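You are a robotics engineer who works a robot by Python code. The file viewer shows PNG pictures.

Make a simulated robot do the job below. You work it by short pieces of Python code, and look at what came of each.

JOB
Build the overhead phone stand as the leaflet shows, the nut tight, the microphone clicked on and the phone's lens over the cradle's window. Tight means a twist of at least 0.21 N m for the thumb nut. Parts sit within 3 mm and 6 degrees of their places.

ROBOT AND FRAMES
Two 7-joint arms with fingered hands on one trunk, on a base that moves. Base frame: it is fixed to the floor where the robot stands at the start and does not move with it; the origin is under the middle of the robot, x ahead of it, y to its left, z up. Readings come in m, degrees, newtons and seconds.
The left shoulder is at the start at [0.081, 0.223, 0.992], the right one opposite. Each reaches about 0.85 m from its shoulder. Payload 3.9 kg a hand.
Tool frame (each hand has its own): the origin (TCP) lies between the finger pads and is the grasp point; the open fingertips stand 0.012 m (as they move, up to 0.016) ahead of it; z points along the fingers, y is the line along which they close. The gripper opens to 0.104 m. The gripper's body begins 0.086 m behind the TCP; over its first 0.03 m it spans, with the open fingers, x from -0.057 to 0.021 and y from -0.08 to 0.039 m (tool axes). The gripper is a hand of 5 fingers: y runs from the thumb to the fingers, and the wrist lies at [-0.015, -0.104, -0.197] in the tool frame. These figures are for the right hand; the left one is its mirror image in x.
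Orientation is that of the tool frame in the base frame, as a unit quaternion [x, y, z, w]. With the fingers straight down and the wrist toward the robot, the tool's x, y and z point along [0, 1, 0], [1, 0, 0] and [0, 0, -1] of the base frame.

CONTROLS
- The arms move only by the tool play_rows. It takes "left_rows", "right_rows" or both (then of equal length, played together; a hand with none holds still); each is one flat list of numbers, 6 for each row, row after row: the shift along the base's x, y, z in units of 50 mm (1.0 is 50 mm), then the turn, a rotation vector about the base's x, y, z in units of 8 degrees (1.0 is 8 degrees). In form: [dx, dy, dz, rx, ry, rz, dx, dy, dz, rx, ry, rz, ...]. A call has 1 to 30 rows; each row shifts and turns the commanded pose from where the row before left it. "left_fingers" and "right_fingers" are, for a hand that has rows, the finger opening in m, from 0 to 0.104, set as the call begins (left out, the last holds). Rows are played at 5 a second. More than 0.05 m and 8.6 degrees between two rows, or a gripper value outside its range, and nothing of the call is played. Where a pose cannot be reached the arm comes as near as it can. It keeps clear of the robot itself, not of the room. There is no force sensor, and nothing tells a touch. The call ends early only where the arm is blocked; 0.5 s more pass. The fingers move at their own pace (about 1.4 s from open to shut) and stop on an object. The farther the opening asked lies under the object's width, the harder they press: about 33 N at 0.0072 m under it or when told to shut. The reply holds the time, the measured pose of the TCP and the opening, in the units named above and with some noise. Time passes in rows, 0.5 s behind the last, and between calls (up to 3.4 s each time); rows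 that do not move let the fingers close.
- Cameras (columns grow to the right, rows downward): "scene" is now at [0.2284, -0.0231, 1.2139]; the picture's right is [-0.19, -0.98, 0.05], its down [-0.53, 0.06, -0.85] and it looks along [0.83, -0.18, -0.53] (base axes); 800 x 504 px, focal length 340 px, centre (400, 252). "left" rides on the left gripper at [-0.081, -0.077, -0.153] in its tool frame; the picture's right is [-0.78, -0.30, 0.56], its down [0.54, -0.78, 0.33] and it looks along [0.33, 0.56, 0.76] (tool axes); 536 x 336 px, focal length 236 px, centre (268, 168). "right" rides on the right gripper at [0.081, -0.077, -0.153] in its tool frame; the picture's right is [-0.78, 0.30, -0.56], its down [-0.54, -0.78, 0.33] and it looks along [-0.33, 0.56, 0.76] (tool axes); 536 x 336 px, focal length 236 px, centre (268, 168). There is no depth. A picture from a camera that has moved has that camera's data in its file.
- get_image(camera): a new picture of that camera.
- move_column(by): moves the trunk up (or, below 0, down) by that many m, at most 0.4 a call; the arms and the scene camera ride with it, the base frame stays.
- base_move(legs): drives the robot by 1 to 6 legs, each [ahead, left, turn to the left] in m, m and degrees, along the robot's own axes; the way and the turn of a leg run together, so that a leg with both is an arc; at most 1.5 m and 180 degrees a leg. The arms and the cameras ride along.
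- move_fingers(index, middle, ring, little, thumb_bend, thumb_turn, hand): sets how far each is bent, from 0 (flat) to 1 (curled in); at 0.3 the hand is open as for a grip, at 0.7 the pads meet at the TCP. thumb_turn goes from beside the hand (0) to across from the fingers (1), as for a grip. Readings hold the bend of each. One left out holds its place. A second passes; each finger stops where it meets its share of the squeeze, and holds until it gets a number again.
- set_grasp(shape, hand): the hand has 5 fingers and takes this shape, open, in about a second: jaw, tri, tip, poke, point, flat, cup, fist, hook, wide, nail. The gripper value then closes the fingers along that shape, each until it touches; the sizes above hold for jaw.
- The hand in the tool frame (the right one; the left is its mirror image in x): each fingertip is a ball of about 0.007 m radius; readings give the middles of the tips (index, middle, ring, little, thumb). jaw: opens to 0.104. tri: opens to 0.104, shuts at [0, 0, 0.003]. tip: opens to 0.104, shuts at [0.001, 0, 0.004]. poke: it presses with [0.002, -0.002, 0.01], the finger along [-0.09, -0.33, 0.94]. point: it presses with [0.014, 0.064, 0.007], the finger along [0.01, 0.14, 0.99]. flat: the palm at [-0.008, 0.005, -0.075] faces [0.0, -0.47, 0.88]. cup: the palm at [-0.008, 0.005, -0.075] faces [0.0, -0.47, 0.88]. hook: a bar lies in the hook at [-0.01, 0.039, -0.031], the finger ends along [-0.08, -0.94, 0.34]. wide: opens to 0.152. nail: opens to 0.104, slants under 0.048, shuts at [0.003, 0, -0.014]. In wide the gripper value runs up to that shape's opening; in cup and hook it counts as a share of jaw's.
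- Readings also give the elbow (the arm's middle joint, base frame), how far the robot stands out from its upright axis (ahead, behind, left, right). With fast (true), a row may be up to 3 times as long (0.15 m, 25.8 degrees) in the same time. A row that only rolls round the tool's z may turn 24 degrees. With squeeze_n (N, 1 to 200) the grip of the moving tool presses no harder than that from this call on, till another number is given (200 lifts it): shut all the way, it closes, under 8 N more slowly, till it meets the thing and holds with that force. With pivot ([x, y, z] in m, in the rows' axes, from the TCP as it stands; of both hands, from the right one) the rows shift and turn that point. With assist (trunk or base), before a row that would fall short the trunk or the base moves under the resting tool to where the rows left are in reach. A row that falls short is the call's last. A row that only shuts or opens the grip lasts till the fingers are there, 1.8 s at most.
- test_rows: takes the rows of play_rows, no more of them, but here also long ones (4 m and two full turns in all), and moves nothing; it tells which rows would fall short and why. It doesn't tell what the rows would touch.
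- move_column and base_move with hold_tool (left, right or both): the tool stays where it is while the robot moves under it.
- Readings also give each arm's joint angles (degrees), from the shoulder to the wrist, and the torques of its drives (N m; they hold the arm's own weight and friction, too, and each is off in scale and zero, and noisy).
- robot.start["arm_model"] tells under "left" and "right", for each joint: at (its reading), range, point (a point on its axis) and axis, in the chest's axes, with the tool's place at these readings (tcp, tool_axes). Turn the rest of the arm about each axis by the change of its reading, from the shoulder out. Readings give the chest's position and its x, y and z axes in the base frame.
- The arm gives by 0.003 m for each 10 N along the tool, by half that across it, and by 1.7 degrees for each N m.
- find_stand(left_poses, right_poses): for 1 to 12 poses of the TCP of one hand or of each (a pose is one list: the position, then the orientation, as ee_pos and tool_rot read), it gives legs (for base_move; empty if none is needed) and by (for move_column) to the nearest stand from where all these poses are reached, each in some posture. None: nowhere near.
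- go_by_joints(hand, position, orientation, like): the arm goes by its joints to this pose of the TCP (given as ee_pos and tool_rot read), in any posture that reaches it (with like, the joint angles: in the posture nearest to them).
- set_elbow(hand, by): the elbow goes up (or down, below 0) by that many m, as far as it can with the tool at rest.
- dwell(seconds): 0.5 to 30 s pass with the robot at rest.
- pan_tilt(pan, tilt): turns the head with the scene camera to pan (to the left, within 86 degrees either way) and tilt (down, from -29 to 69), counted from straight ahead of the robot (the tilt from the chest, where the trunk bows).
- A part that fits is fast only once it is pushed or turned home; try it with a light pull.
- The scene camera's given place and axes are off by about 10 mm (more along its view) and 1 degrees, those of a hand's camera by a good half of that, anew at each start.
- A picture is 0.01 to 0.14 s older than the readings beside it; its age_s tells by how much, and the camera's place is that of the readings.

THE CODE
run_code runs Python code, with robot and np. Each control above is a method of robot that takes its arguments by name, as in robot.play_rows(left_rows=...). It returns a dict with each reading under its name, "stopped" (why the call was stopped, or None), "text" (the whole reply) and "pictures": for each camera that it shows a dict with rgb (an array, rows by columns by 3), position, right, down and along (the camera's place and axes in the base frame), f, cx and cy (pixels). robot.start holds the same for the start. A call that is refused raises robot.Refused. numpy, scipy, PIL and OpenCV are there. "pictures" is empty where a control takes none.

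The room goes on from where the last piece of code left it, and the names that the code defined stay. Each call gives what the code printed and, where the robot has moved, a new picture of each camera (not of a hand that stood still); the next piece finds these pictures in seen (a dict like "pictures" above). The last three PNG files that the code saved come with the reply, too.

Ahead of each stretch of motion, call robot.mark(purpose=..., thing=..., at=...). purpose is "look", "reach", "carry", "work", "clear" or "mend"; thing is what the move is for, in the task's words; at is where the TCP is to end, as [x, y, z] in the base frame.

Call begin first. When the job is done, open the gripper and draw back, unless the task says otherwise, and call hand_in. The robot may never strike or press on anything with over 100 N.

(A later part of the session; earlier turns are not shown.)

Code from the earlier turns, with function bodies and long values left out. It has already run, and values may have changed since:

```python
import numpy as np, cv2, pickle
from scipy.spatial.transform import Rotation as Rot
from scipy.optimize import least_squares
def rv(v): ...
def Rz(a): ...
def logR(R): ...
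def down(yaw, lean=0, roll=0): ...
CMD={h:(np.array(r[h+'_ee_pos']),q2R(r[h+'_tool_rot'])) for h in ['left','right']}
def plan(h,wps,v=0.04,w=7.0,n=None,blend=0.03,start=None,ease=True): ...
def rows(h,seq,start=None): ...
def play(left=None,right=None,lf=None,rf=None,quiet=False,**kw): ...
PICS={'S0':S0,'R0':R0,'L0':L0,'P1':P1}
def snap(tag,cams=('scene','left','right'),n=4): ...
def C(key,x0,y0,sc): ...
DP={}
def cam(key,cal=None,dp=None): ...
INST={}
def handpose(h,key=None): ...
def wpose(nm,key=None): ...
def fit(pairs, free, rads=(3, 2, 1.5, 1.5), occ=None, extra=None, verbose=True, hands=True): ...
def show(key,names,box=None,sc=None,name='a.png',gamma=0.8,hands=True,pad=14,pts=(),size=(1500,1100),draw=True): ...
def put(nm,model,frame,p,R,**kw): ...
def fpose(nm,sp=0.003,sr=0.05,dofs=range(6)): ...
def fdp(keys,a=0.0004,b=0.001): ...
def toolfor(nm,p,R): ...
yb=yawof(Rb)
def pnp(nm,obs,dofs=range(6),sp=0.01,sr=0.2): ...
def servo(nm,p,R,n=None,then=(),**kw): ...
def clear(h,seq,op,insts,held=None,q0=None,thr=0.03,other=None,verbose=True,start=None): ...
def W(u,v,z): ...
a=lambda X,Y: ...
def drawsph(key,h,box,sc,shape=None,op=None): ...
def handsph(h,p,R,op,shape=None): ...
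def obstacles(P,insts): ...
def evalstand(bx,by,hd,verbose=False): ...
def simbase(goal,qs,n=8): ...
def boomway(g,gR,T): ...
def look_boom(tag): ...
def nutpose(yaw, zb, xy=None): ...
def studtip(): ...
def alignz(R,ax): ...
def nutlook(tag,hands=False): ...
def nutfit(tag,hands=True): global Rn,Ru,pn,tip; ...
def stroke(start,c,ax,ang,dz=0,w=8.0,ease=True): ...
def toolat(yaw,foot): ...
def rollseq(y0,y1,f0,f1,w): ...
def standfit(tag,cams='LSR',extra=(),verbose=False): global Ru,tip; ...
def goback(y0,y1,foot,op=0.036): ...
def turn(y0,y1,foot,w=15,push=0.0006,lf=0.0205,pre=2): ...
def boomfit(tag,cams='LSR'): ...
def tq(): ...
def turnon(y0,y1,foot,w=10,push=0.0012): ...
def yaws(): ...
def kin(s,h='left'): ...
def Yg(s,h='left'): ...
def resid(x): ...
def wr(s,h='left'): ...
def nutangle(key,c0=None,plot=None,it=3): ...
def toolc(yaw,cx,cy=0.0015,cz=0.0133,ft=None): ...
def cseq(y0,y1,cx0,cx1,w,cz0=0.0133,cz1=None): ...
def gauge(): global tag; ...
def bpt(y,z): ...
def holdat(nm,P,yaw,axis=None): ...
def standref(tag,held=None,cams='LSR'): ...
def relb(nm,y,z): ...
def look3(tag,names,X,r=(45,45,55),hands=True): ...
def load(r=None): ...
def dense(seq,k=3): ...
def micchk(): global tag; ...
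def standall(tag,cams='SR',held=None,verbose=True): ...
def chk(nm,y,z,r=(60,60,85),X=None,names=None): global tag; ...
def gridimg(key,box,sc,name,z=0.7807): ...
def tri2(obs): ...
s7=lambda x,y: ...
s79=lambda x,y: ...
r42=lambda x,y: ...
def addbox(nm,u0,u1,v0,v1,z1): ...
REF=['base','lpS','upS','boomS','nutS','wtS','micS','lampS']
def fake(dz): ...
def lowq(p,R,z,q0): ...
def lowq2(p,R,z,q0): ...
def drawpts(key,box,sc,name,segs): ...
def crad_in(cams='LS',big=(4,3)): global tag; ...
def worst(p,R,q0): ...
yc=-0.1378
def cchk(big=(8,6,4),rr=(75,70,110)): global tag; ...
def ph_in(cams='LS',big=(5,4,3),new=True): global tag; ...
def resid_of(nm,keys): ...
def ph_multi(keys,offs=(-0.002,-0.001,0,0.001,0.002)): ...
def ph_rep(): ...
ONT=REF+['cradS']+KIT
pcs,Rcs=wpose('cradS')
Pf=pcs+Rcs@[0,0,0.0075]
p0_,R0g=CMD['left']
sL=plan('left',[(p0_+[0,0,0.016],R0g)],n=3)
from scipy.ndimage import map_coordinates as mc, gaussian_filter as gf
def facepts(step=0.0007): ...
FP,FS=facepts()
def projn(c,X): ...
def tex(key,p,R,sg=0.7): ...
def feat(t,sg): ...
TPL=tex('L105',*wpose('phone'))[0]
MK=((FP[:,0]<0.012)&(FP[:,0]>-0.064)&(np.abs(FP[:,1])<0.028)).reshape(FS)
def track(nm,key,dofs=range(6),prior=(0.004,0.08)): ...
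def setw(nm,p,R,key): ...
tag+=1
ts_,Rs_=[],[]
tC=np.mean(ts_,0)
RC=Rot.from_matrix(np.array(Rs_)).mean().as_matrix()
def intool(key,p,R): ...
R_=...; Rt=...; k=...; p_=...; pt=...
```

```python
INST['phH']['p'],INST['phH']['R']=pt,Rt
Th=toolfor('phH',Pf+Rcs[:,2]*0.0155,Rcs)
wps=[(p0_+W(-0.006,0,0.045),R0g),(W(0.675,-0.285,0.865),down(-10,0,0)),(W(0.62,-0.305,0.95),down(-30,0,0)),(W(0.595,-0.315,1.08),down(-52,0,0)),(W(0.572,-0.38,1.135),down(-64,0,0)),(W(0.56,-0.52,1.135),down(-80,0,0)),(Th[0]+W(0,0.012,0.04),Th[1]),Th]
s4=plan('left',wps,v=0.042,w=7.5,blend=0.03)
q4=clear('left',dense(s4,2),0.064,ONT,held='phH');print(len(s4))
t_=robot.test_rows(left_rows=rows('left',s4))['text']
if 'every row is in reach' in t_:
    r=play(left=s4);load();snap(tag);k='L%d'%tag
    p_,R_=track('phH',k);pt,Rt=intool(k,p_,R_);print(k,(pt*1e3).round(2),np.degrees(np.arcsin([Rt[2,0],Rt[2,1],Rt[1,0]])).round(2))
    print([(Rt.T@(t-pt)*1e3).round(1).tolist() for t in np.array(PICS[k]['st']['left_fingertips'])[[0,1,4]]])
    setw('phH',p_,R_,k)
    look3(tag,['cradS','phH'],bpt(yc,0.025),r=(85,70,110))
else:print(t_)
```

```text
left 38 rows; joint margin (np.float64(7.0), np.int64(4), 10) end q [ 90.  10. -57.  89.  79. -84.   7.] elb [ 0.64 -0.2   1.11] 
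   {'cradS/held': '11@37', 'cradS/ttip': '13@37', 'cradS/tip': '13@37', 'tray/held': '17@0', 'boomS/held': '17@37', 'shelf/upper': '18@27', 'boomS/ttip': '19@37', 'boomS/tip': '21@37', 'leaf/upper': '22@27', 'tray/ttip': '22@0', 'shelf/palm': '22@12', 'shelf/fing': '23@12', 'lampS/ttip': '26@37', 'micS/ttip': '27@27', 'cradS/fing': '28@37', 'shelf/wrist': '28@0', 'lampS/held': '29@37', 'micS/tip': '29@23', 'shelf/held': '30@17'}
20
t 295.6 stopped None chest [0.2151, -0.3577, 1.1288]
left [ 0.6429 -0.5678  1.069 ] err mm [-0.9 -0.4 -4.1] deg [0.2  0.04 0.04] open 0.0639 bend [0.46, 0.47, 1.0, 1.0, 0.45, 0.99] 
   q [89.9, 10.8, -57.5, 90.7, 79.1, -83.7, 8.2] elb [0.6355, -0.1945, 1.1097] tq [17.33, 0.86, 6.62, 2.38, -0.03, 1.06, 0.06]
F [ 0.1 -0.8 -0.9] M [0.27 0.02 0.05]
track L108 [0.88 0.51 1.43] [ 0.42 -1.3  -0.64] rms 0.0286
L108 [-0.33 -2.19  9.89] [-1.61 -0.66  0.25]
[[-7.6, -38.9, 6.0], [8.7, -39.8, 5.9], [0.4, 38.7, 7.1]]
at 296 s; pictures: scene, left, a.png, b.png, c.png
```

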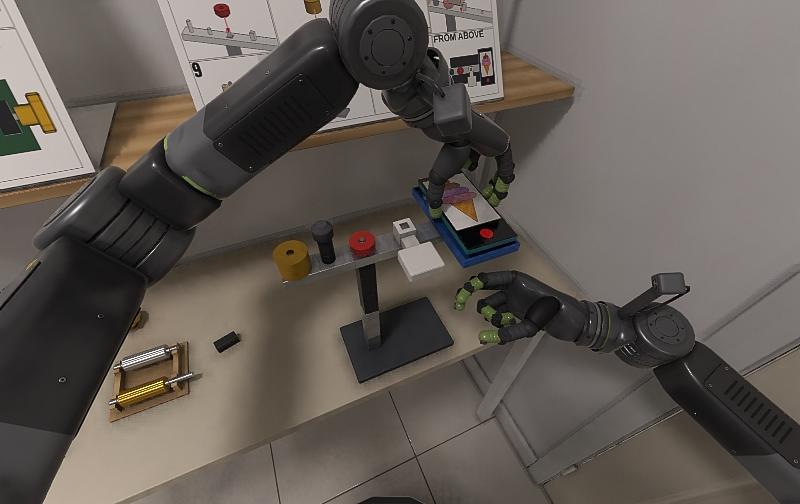

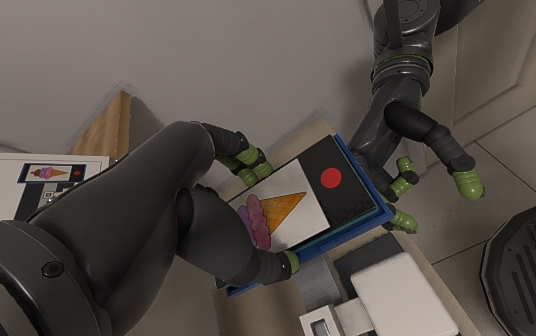

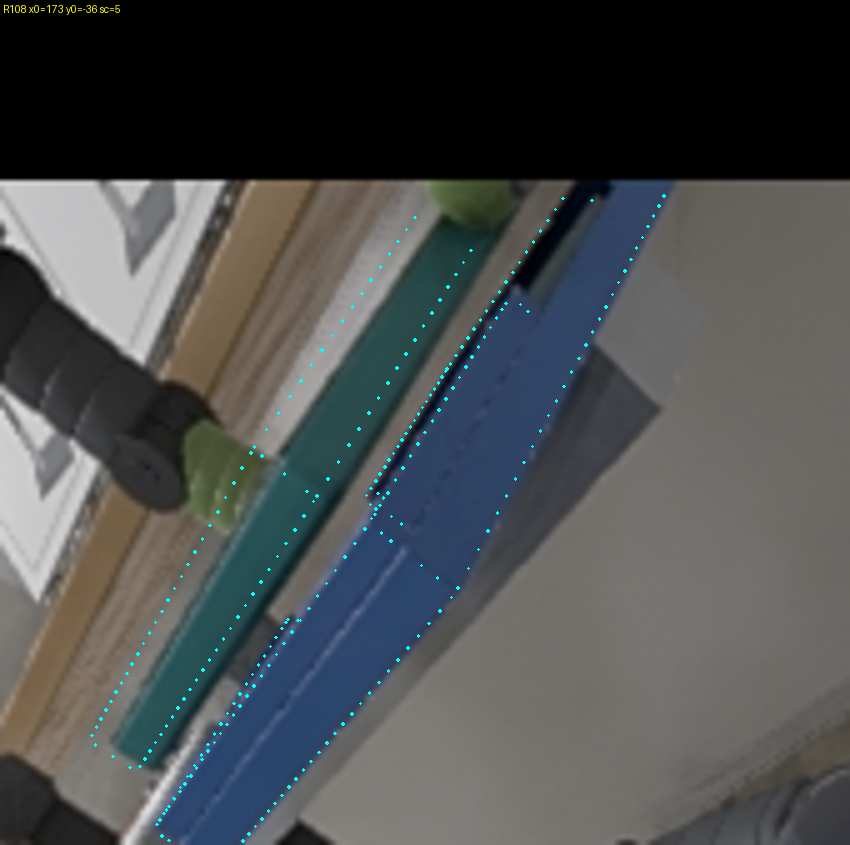

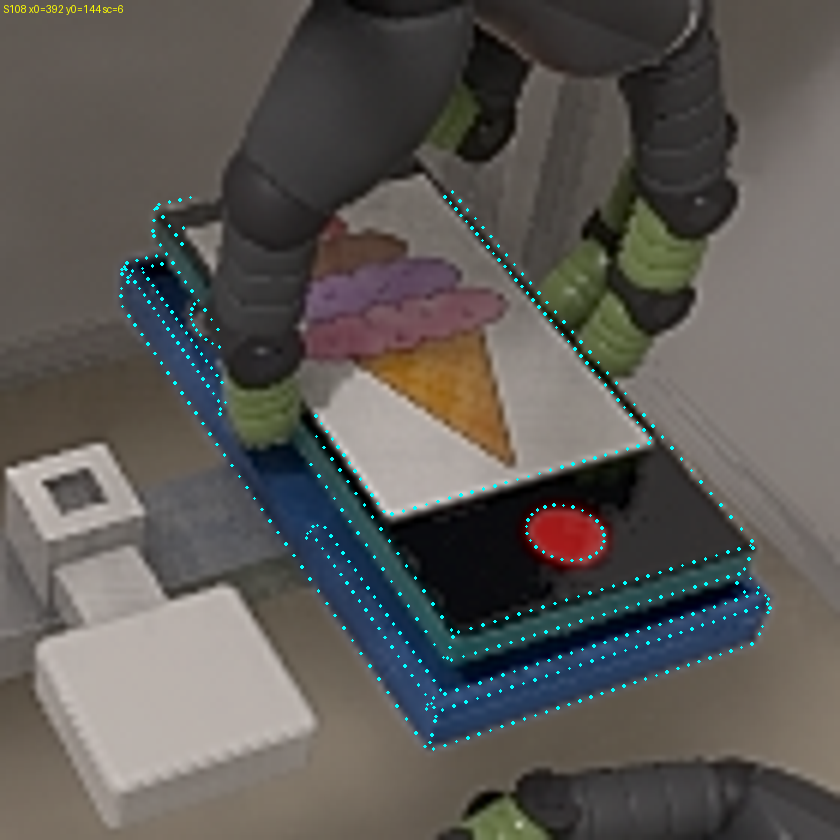

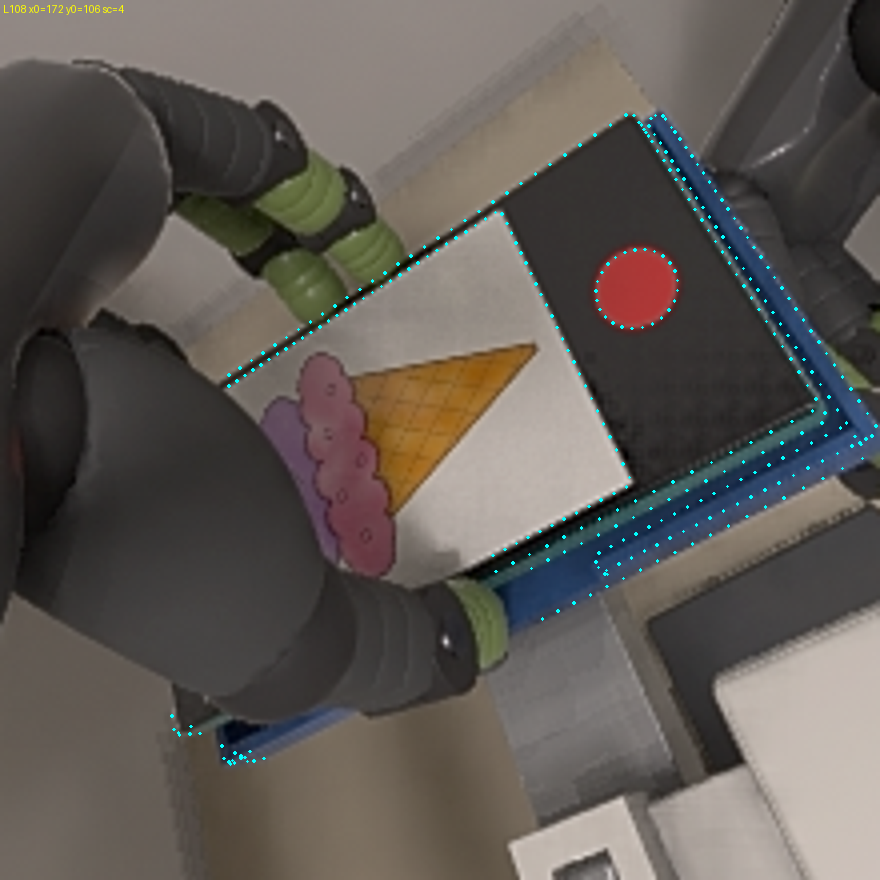

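```python
REF2=REF+['cradS']
def phchk(init=None,rr=(85,70,110),new=True):
    global tag
    if new:load();snap(tag)
    keys=[c+str(tag) for c in 'LSR']
    f=fpose('upS',0.001,0.01);f.update(fpose('lpS',0.0005,0.008,dofs=[3,4,5]));f.update(fpose('boomS',0.0003,0.004));f.update(fpose('cradS',0.0002,0.002));f.update(fdp(keys,0.001,0.002))
    for rads in [(5,4,3),(3,2,1.5),(1.5,1.5)]:fit([(n,k) for k in keys for n in REF2],f,rads=rads,occ=REF2+['phH'],verbose=False)
    if init:init()
    else:
        p_,R_=track('phH',keys[0]);setw('phH',p_,R_,keys[0])
    for rads in [(3,3,2),(2,1.5)]:fit([('phH',k) for k in keys[2:]]+[('phH',keys[1]),('phH',keys[0])],fpose('phH',0.002,0.03),rads=rads if rads[0]<3 else (2.5,2,2),occ=REF2+['phH'],verbose=False)
    f=fpose('phH',0.002,0.03);f.update(fdp(keys,0.001,0.002));out=fit([(n,k) for k in keys for n in REF2+['phH']],f,rads=(1.5,1.2,1.2))
    pc_,Rc_=wpose('cradS');p,R=wpose('phH');Rr=Rc_.T@R
    print('phone in cradle',((Rc_.T@(p-pc_)-[0,0,0.0075])*1e3).round(2),'tilt',np.degrees(Rr[:2,2]).round(2),'yaw',np.degrees(np.arctan2(Rr[1,0],Rr[0,0])).round(2))
    pb,Rb=wpose('boomS');print('boom',pb,np.degrees(logR(Rb@Rz(yb).T)).round(2));relb('cradS',yc,0.01375)
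    look3(tag,['cradS','phH'],bpt(yc,0.025),r=rr);tag+=1
def init_():
    cR=C('R108',173,-36,5);cS=C('S108',392,144,6);cL=C('L108',172,106,4)
    pnp('phH',[((-70.3,-33.9,8.5),cR(281,457)),((-70.3,33.9,8.5),cR(111,745)),((-54.4,0,8.5),cS(567,537)),((-54.4,0,8.5),cL(636,288)),((-38.05,31.05,8.5),cL(633,483)),((-38.05,-31.05,8.5),cL(501,211)),((-38.05,31.05,8.5),cS(390,519)),((-38.05,-31.05,8.5),cS(652,443)),((61.25,-31.05,8.5),cS(421,174))])
phchk(init_,new=False)
```

```text
pnp [0.5 1.3 1.8] [ 0.1  0.5 -0. ] res [0.2, -0.7, -0.7, 0.3, -0.3, 0.3, -0.0, 0.3, -0.1, -0.0, -0.0, -0.0, -0.4, 0.4, 0.2, 0.8, 0.4, -0.1]
base@L108:49/0.09 boomS@L108:10/0.30 lampS@L108:83/0.23 cradS@L108:114/0.55 phH@L108:180/0.14 base@S108:150/0.11 lpS@S108:43/0.27 upS@S108:65/0.19 boomS@S108:35/0.18 nutS@S108:61/0.21 wtS@S108:79/0.15 micS@S108:57/0.19 lampS@S108:130/0.23 cradS@S108:155/0.13 phH@S108:189/0.18 lpS@R108:10/0.06 upS@R108:58/0.19 boomS@R108:50/0.12 nutS@R108:12/0.18 wtS@R108:22/0.22 micS@R108:34/0.24 lampS@R108:47/0.18 cradS@R108:152/0.21 phH@R108:89/0.16
phone in cradle [ 0.06 -0.86 10.35] tilt [-1.29 -0.21] yaw -0.54
boom [ 0.6265 -0.4301  1.0241] [-1.01 -0.85 -1.66]
cradS offset in boom axes [0.69 0.6  0.4 ] tilt [ 0.46 -0.26] yaw -0.06 in tool [ 0.0007 -0.1372  0.0141]
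at 296 s; pictures: a.png, b.png, c.png
```

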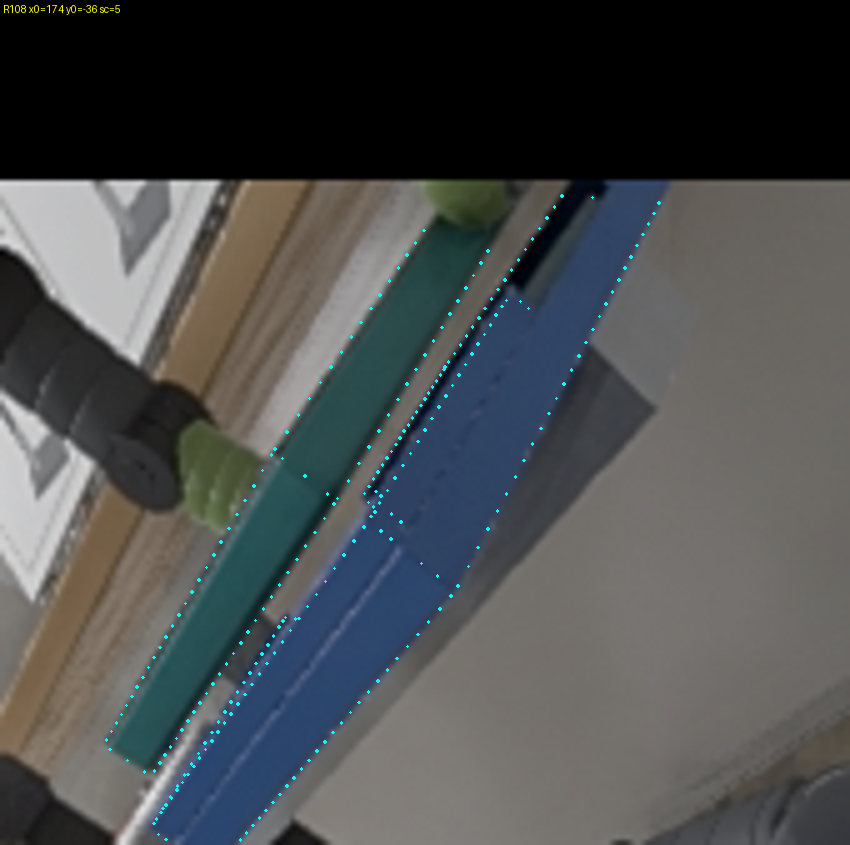

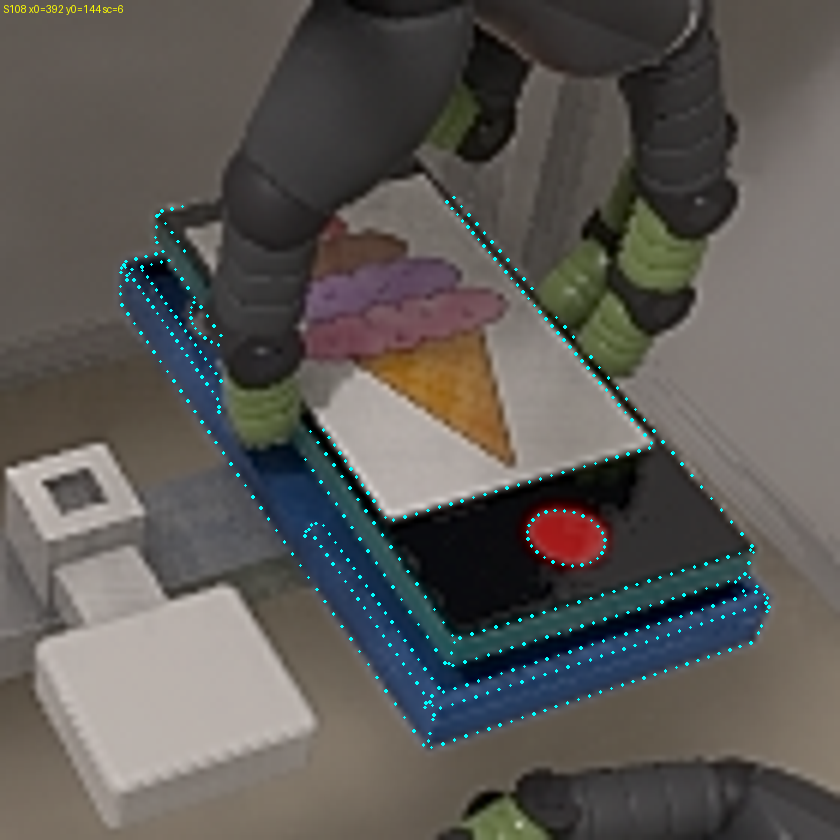

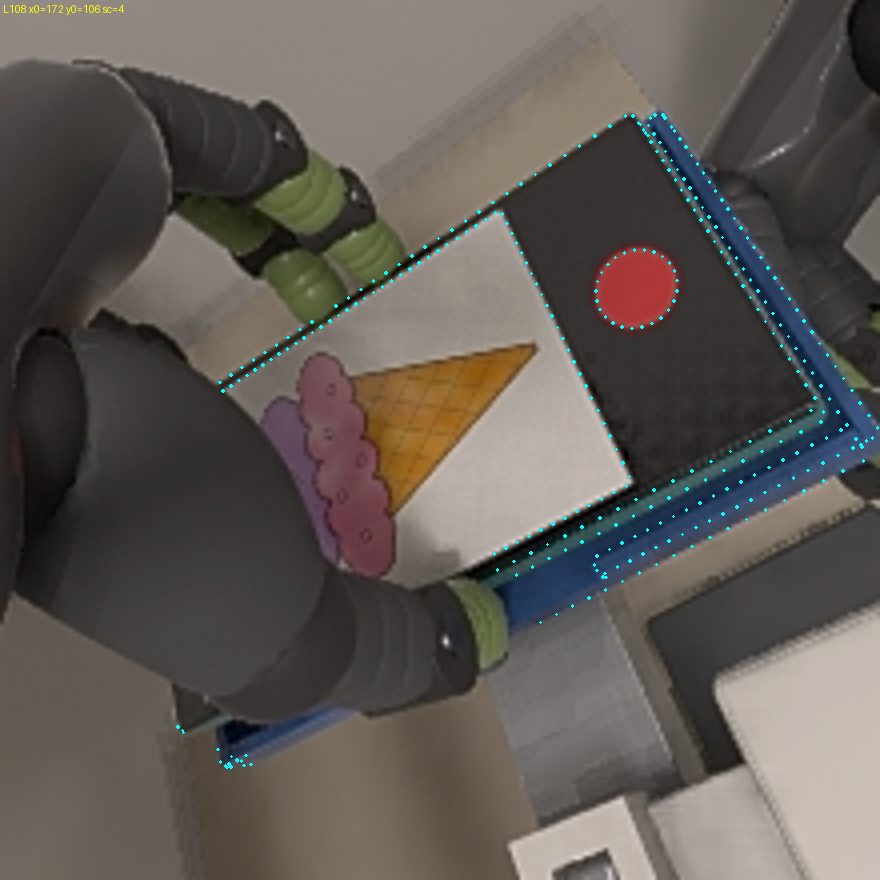

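```python
pcs,Rcs=wpose('cradS');Pf=pcs+Rcs@[0,0,0.0075];dz=-Rcs[:,2]
r=servo('phH',Pf+Rcs[:,2]*0.0075,Rcs,n=2,then=[dz*0.002,dz*0.002,dz*0.0013])
def init2():
    k='L%d'%tag;p_,R_=track('phH',k);pt,Rt=intool(k,p_,R_);print('in tool',(pt*1e3).round(2),np.degrees(np.arcsin([Rt[2,0],Rt[2,1],Rt[1,0]])).round(2))
phchk(init2)
```

```text
t 297.2 stopped None chest [0.2151, -0.3578, 1.1288]
left [ 0.6441 -0.5674  1.0625] err mm [ 0.2 -0.8 -2.5] deg [ 0.39 -0.08  0.07] open 0.063 bend [0.46, 0.47, 1.0, 1.0, 0.45, 0.99] 
   q [88.9, 11.1, -57.5, 90.6, 79.2, -83.4, 8.4] elb [0.636, -0.1979, 1.1035] tq [17.44, 0.09, 6.13, 2.0, -0.02, 0.84, 0.1]
F [-0.3  0.5 -0.7] M [-0.17 -0.07  0.03]
track L109 [0.41 1.18 0.92] [ 0.29 -0.26  0.76] rms 0.0279
in tool [-0.36 -2.2   9.67] [-1.81 -0.7  -0.37]
base@L109:51/0.06 boomS@L109:9/0.29 lampS@L109:86/0.23 cradS@L109:128/0.34 phH@L109:182/0.18 base@S109:150/0.11 lpS@S109:42/0.23 upS@S109:64/0.19 boomS@S109:37/0.18 nutS@S109:61/0.20 wtS@S109:79/0.14 micS@S109:55/0.21 lampS@S109:130/0.22 cradS@S109:144/0.21 phH@S109:192/0.20 lpS@R109:11/0.08 upS@R109:59/0.20 boomS@R109:51/0.14 nutS@R109:8/0.44 wtS@R109:23/0.23 micS@R109:34/0.25 lampS@R109:37/0.19 cradS@R109:115/0.20 phH@R109:89/0.30
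phone in cradle [1.27 1.62 5.25] tilt [-0.13  0.35] yaw 0.58
boom [ 0.6269 -0.4311  1.0241] [-0.5  -0.79 -1.61]
cradS offset in boom axes [0.47 0.43 0.36] tilt [ 0.5  -0.31] yaw 0.03 in tool [ 0.0005 -0.1374  0.0141]
at 297 s; pictures: scene, left, a.png, b.png, c.png
```

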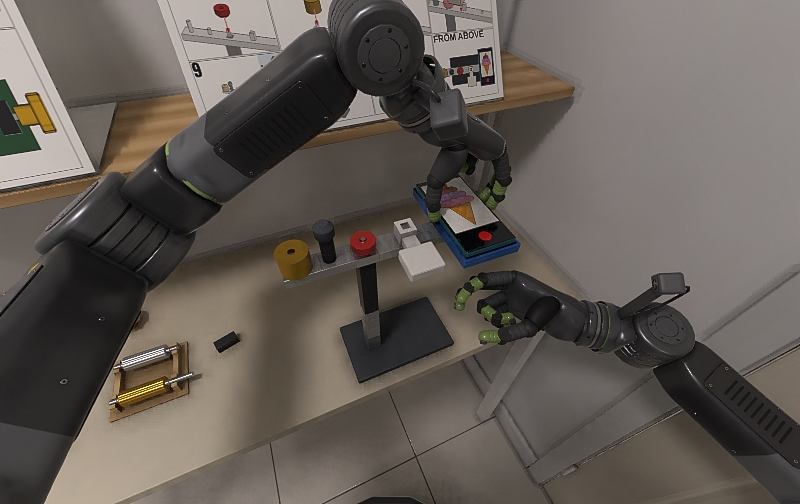

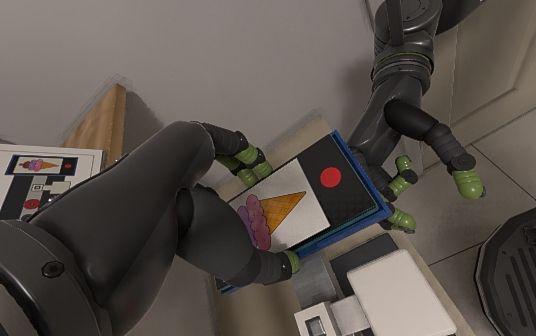

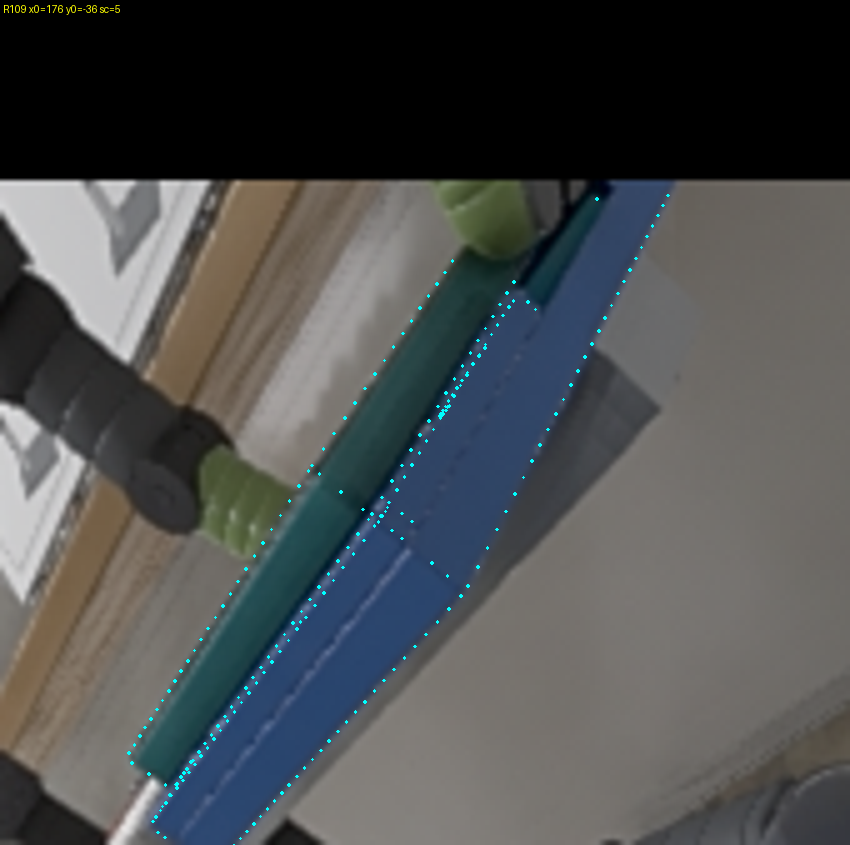

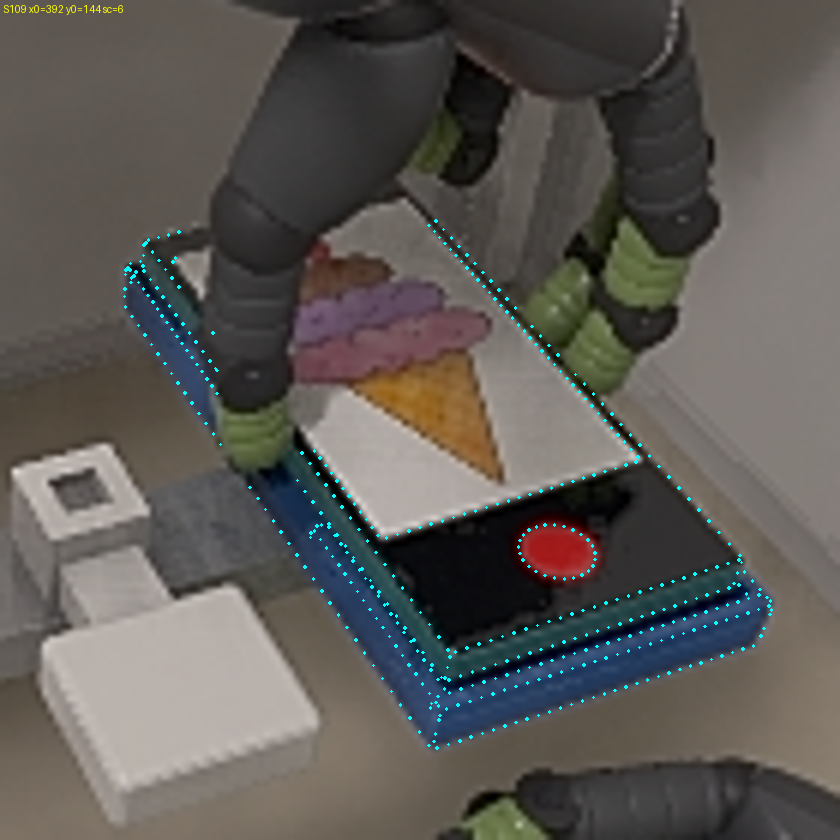

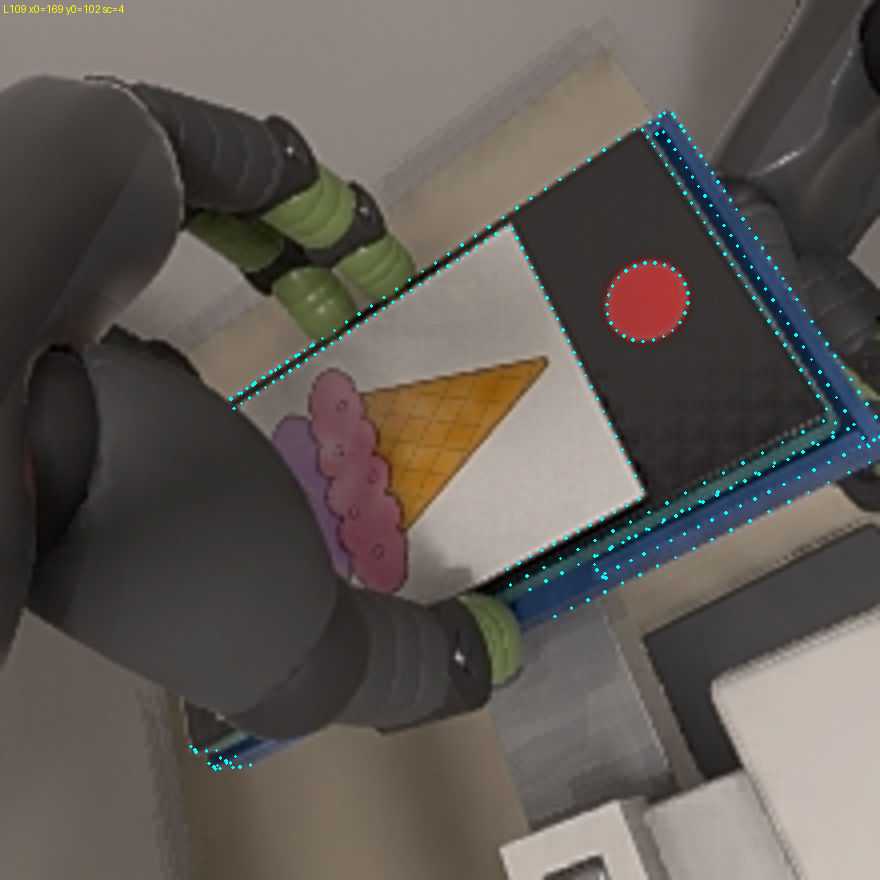

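```python
p,R=wpose('phH');Rr=Rcs.T@R
print('vs unloaded cradle',(Rcs.T@(p-Pf)*1e3).round(2),np.degrees(np.arctan2(Rr[1,0],Rr[0,0])).round(2))
robot.mark(purpose='mend',thing='phone',at=[float(x) for x in toolfor('phH',Pf,Rcs)[0]])
Rt_=Rcs@rv(np.radians([0,0,0.12]))
r=servo('phH',Pf+Rcs@[0,-0.0002,0.0070],Rt_,n=2)
phchk(init2)
```

```text
vs unloaded cradle [1.41 0.18 3.97] 0.72
t 298.1 stopped None chest [0.2151, -0.3578, 1.1288]
left [ 0.6432 -0.5679  1.0665] err mm [ 0.7 -0.9 -1.5] deg [0.37 0.05 0.1 ] open 0.0628 bend [0.47, 0.47, 1.0, 1.0, 0.45, 0.99] 
   q [89.0, 10.9, -57.2, 90.4, 79.6, -83.3, 8.0] elb [0.6355, -0.196, 1.1048] tq [17.91, 0.36, 6.65, 2.4, -0.01, 1.0, 0.12]
F [ 0.3 -0.3 -1.7] M [ 0.01  0.05 -0.05]
track L110 [-0.28 -0.11 -0.08] [-0.07  0.94 -0.17] rms 0.0261
in tool [-0.27 -2.32  9.73] [-0.59 -0.51 -0.18]
base@L110:40/0.06 boomS@L110:9/0.27 lampS@L110:82/0.28 cradS@L110:120/0.59 phH@L110:178/0.19 base@S110:151/0.11 lpS@S110:44/0.26 upS@S110:71/0.18 boomS@S110:33/0.19 nutS@S110:61/0.22 wtS@S110:79/0.14 micS@S110:56/0.18 lampS@S110:130/0.21 cradS@S110:155/0.12 phH@S110:193/0.19 lpS@R110:10/0.08 upS@R110:58/0.19 boomS@R110:49/0.11 nutS@R110:12/0.19 wtS@R110:21/0.16 micS@R110:34/0.25 lampS@R110:48/0.22 cradS@R110:163/0.26 phH@R110:94/0.32
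phone in cradle [ 0.04 -0.45  7.76] tilt [0.78 0.29] yaw 0.23
boom [ 0.6268 -0.4301  1.024 ] [-0.98 -0.88 -1.61]
cradS offset in boom axes [0.59 0.51 0.31] tilt [ 0.55 -0.29] yaw -0.1 in tool [ 0.0006 -0.1373  0.0141]
at 298 s; pictures: scene, left, a.png, b.png, c.png
```

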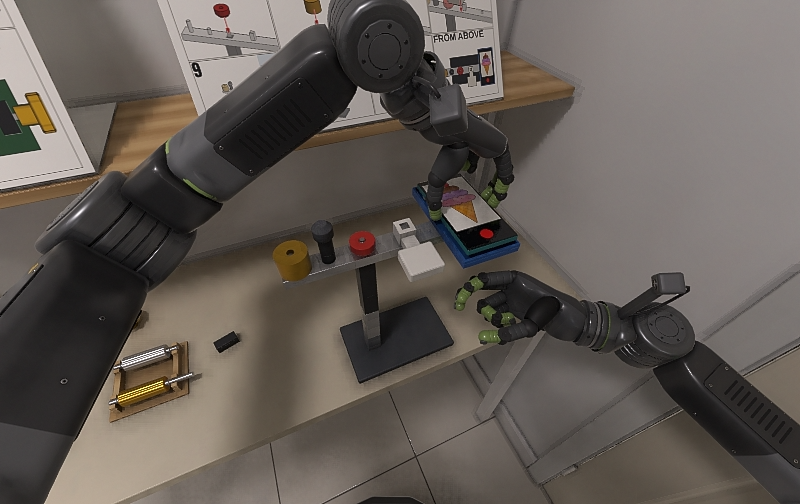

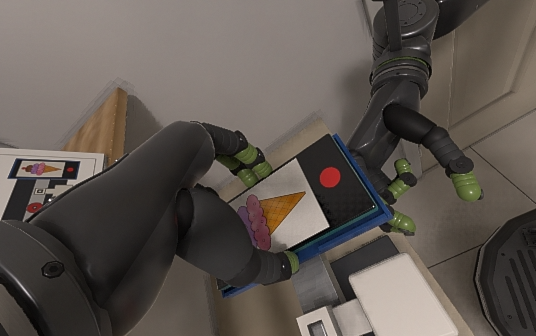

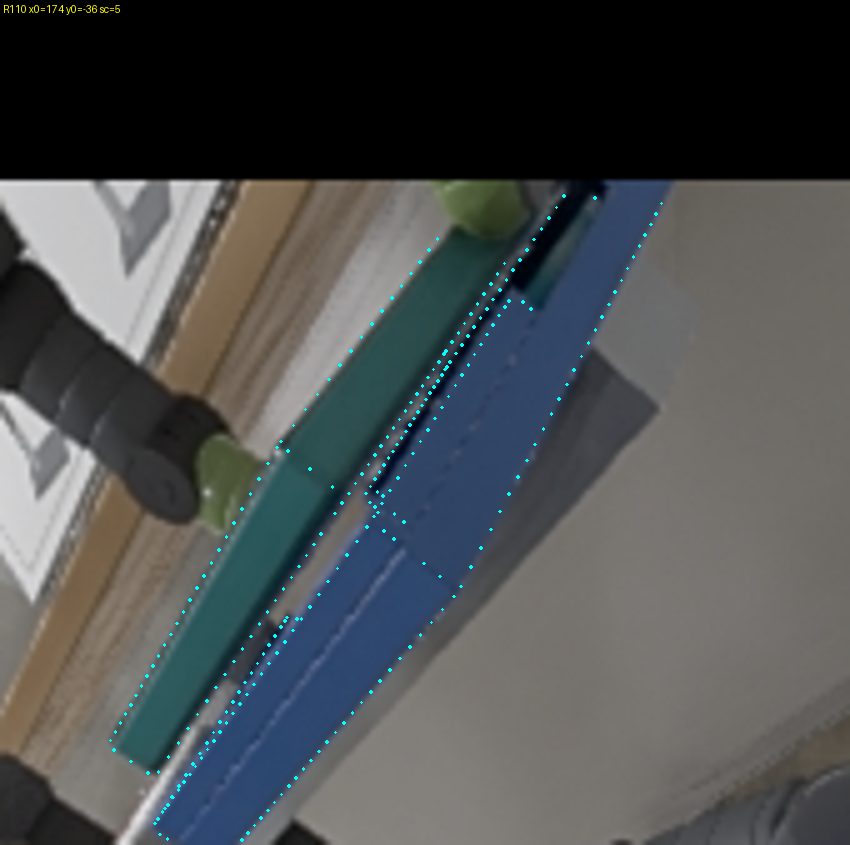

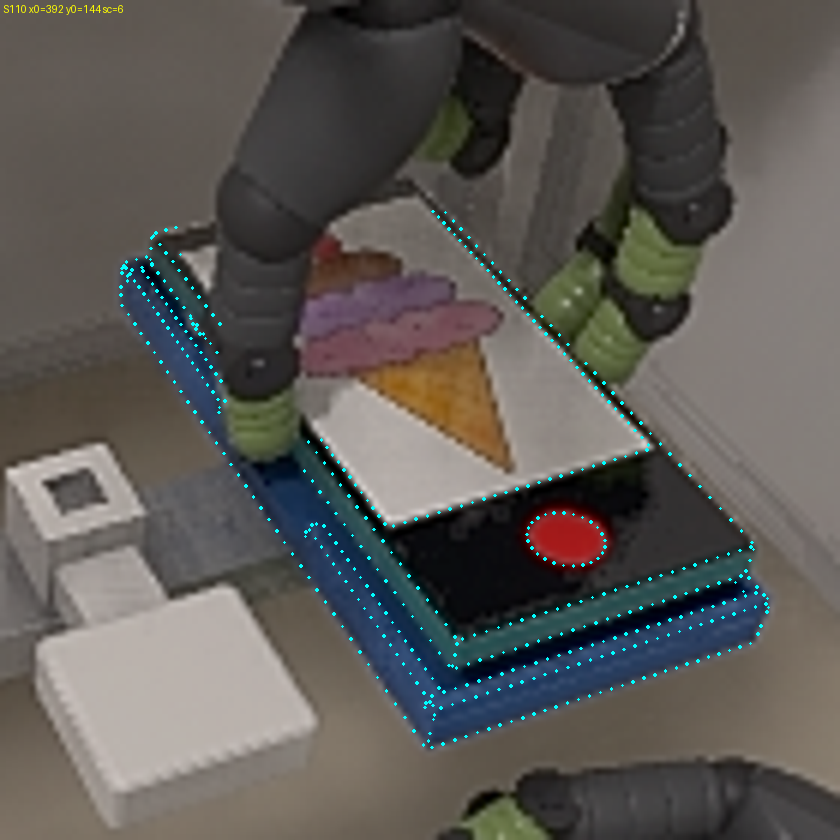

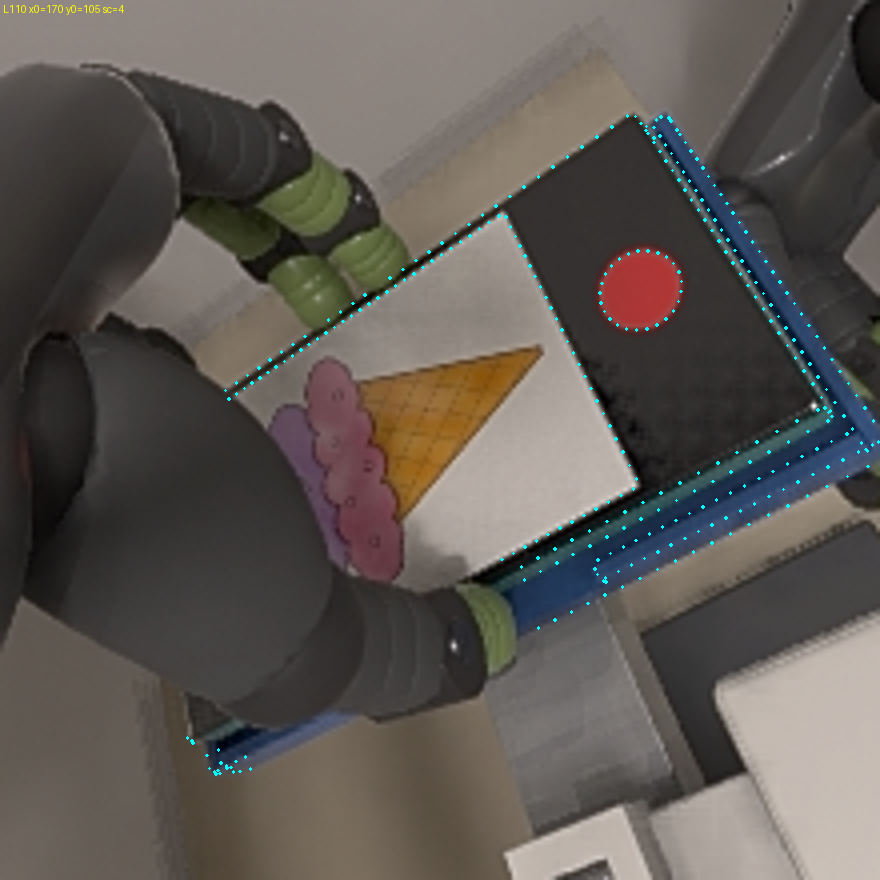

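```python
pcs,Rcs=wpose('cradS');Pf=pcs+Rcs@[0,0,0.0075]
robot.mark(purpose='carry',thing='phone',at=[float(x) for x in toolfor('phH',Pf,Rcs)[0]])
pc,Rc=CMD['left']
seq=[(pc+Rcs@np.array(d),Rc) for d in [[-0.0002,0.0001,-0.002],[-0.0003,0.0001,-0.0042],[-0.0003,0.0001,-0.0062]]]
r=play(left=seq)
phchk(init2)
```

```text
t 299.3 stopped None chest [0.2152, -0.3578, 1.1288]
left [ 0.6426 -0.5673  1.0602] err mm [ 0.3 -0.2 -1.6] deg [ 0.26 -0.07  0.1 ] open 0.0633 bend [0.46, 0.47, 1.0, 1.0, 0.45, 0.99] 
   q [88.2, 11.2, -57.5, 91.0, 79.1, -82.9, 8.1] elb [0.6352, -0.1937, 1.0987] tq [17.54, 0.51, 6.44, 2.56, -0.03, 0.99, 0.15]
F [ 0.6 -0.5 -0.9] M [ 0.13  0.1  -0.12]
track L111 [-0.14 -0.61 -0.94] [ 0.41 -0.64 -0.45] rms 0.028
in tool [-0.26 -2.18 10.03] [-1.59 -0.63  0.08]
base@L111:52/0.10 boomS@L111:9/0.29 lampS@L111:82/0.28 cradS@L111:149/0.19 phH@L111:170/0.19 base@S111:150/0.10 lpS@S111:44/0.27 upS@S111:64/0.18 boomS@S111:35/0.18 nutS@S111:61/0.24 wtS@S111:79/0.13 micS@S111:55/0.17 lampS@S111:130/0.21 cradS@S111:177/0.15 phH@S111:132/0.18 lpS@R111:9/0.10 upS@R111:58/0.20 boomS@R111:50/0.18 nutS@R111:7/0.38 wtS@R111:23/0.29 micS@R111:34/0.23 lampS@R111:54/0.22 cradS@R111:101/0.14 phH@R111:49/0.17
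phone in cradle [-0.35  0.41  0.69] tilt [0.14 0.63] yaw -0.09
boom [ 0.6267 -0.4312  1.0237] [-0.77 -0.89 -1.61]
cradS offset in boom axes [0.61 0.57 0.3 ] tilt [ 0.66 -0.22] yaw -0.29 in tool [ 0.0006 -0.1372  0.014 ]
at 299 s; pictures: scene, left, a.png, b.png, c.png
```

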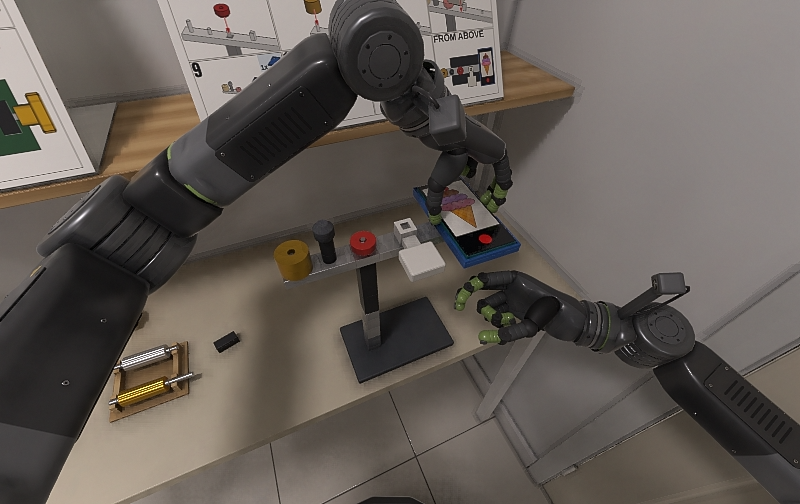

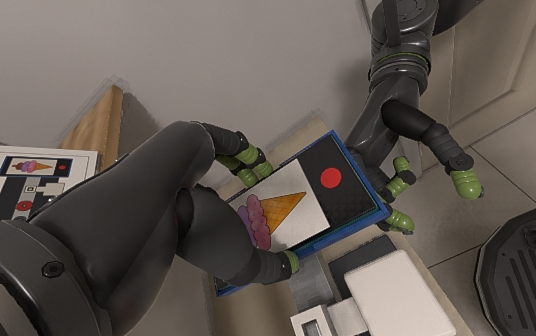

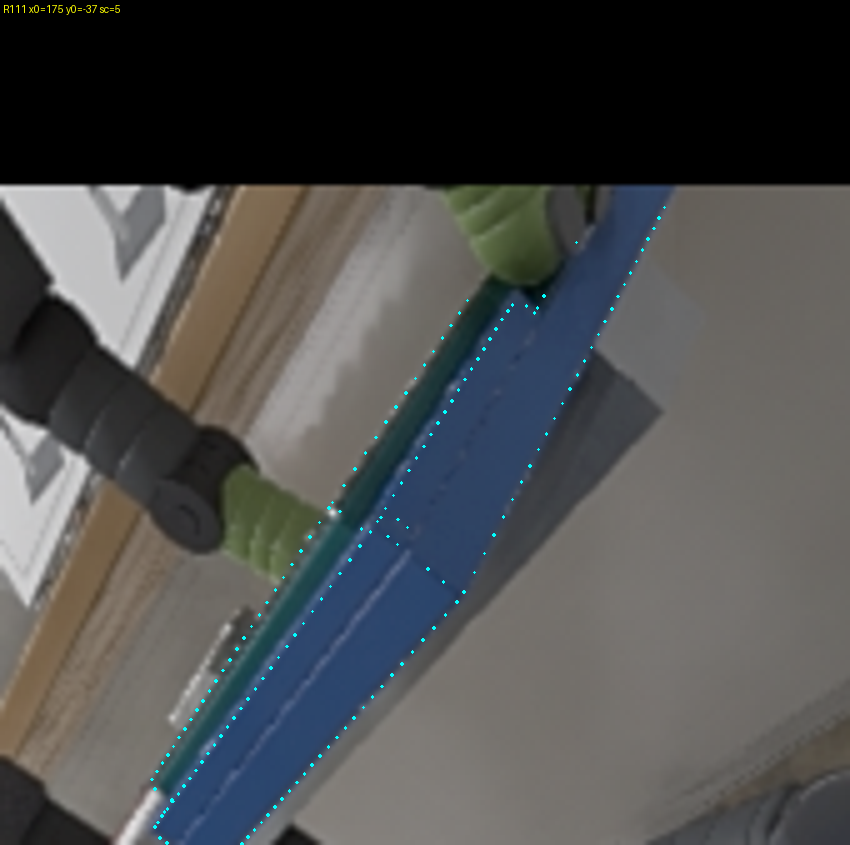

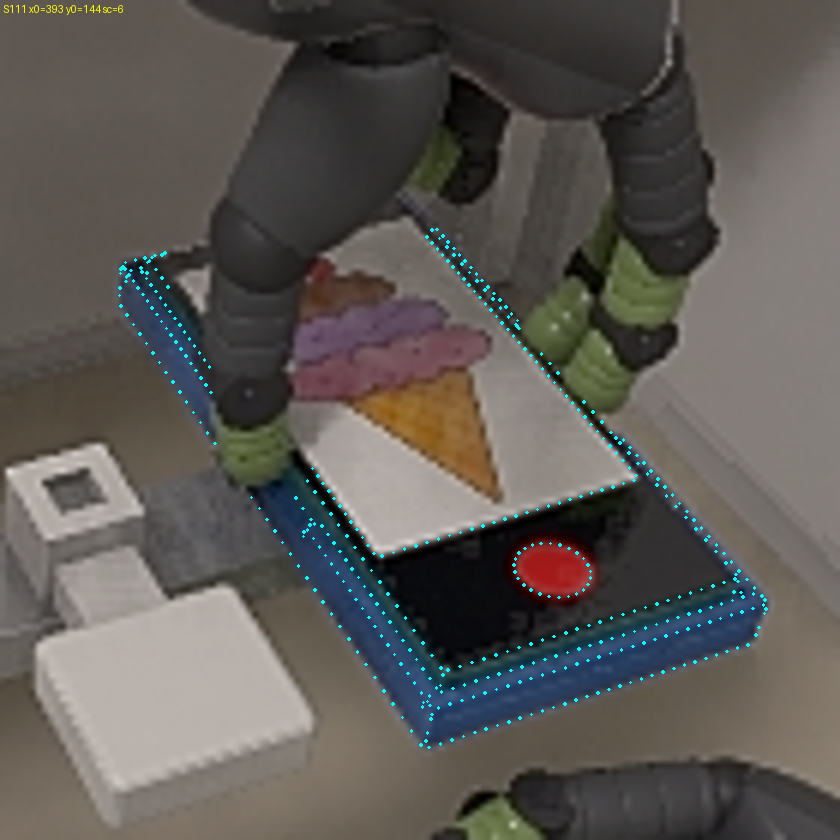

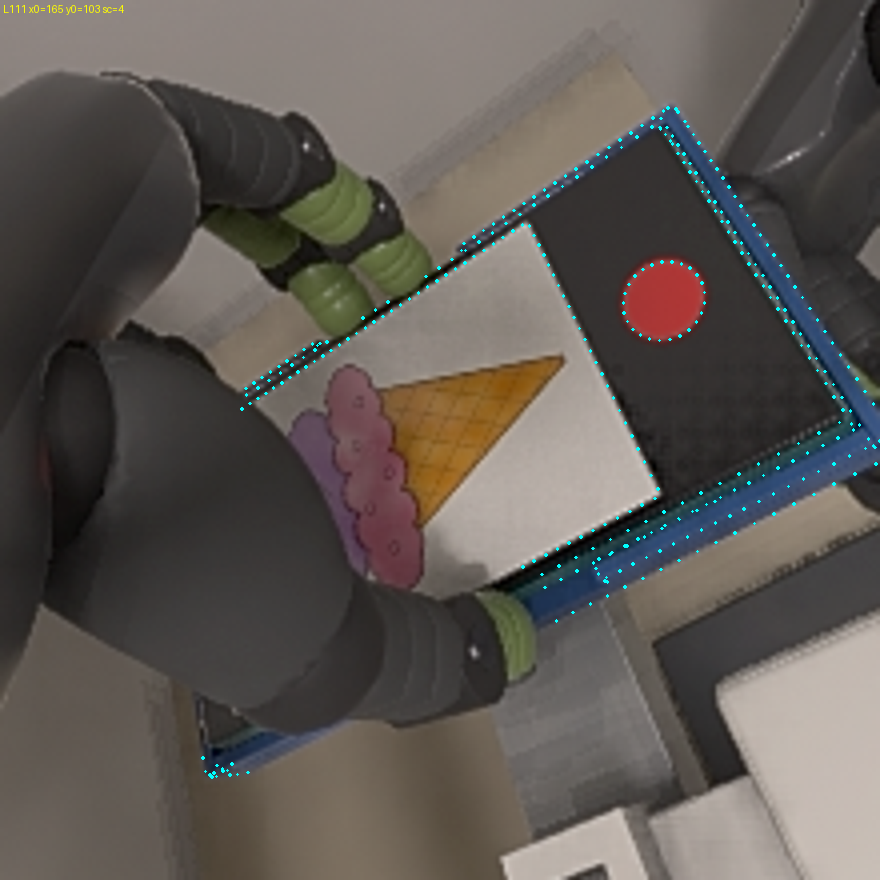

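```python
pc,Rc=CMD['left']
sA=[CMD['left'],CMD['left']]+plan('left',[(pc+[-0.002,0.001,0.055],Rc)],v=0.03)
clear('left',sA,0.084,REF2)
robot.mark(purpose='clear',thing='phone',at=[float(x) for x in sA[-1][0]])
r=play(left=sA,lf=0.084);load()
snap(tag)
put('phS','phone','cradS',[0,0,0.0075],np.eye(3));INST['phS']['pivot']=np.array([0,0,0.004])
REF3=REF2+['phS']
look3(tag,['boomS','cradS','phS'],bpt(-0.12,0.025),r=(85,80,110))
```

```text
left 6 rows; joint margin (np.float64(28.0), np.int64(6), 5) end q [ 94.   9. -55.  86.  83. -87.   8.] elb [ 0.64 -0.21  1.14] 
   {'cradS/ttip': '6@0', 'cradS/tip': '8@0', 'boomS/ttip': '10@0', 'lampS/ttip': '13@0', 'boomS/tip': '14@0', 'cradS/fing': '21@0', 'boomS/fing': '30@0'}
t 301.9 stopped None chest [0.215, -0.3577, 1.1288]
left [ 0.6415 -0.5662  1.1138] err mm [ 1.2 -0.1 -3. ] deg [0.14 0.04 0.22] open 0.0857 bend [0.37, 0.38, 0.95, 0.96, 0.37, 0.98] 
   q [94.2, 9.1, -54.3, 86.7, 82.7, -87.2, 8.1] elb [0.6374, -0.2091, 1.1392] tq [17.55, 0.4, 5.5, 2.09, 0.0, 0.78, 0.12]
F [0.8 0.3 0. ] M [-0.13  0.12 -0.11]
at 302 s; pictures: scene, left, a.png, b.png, c.png
```

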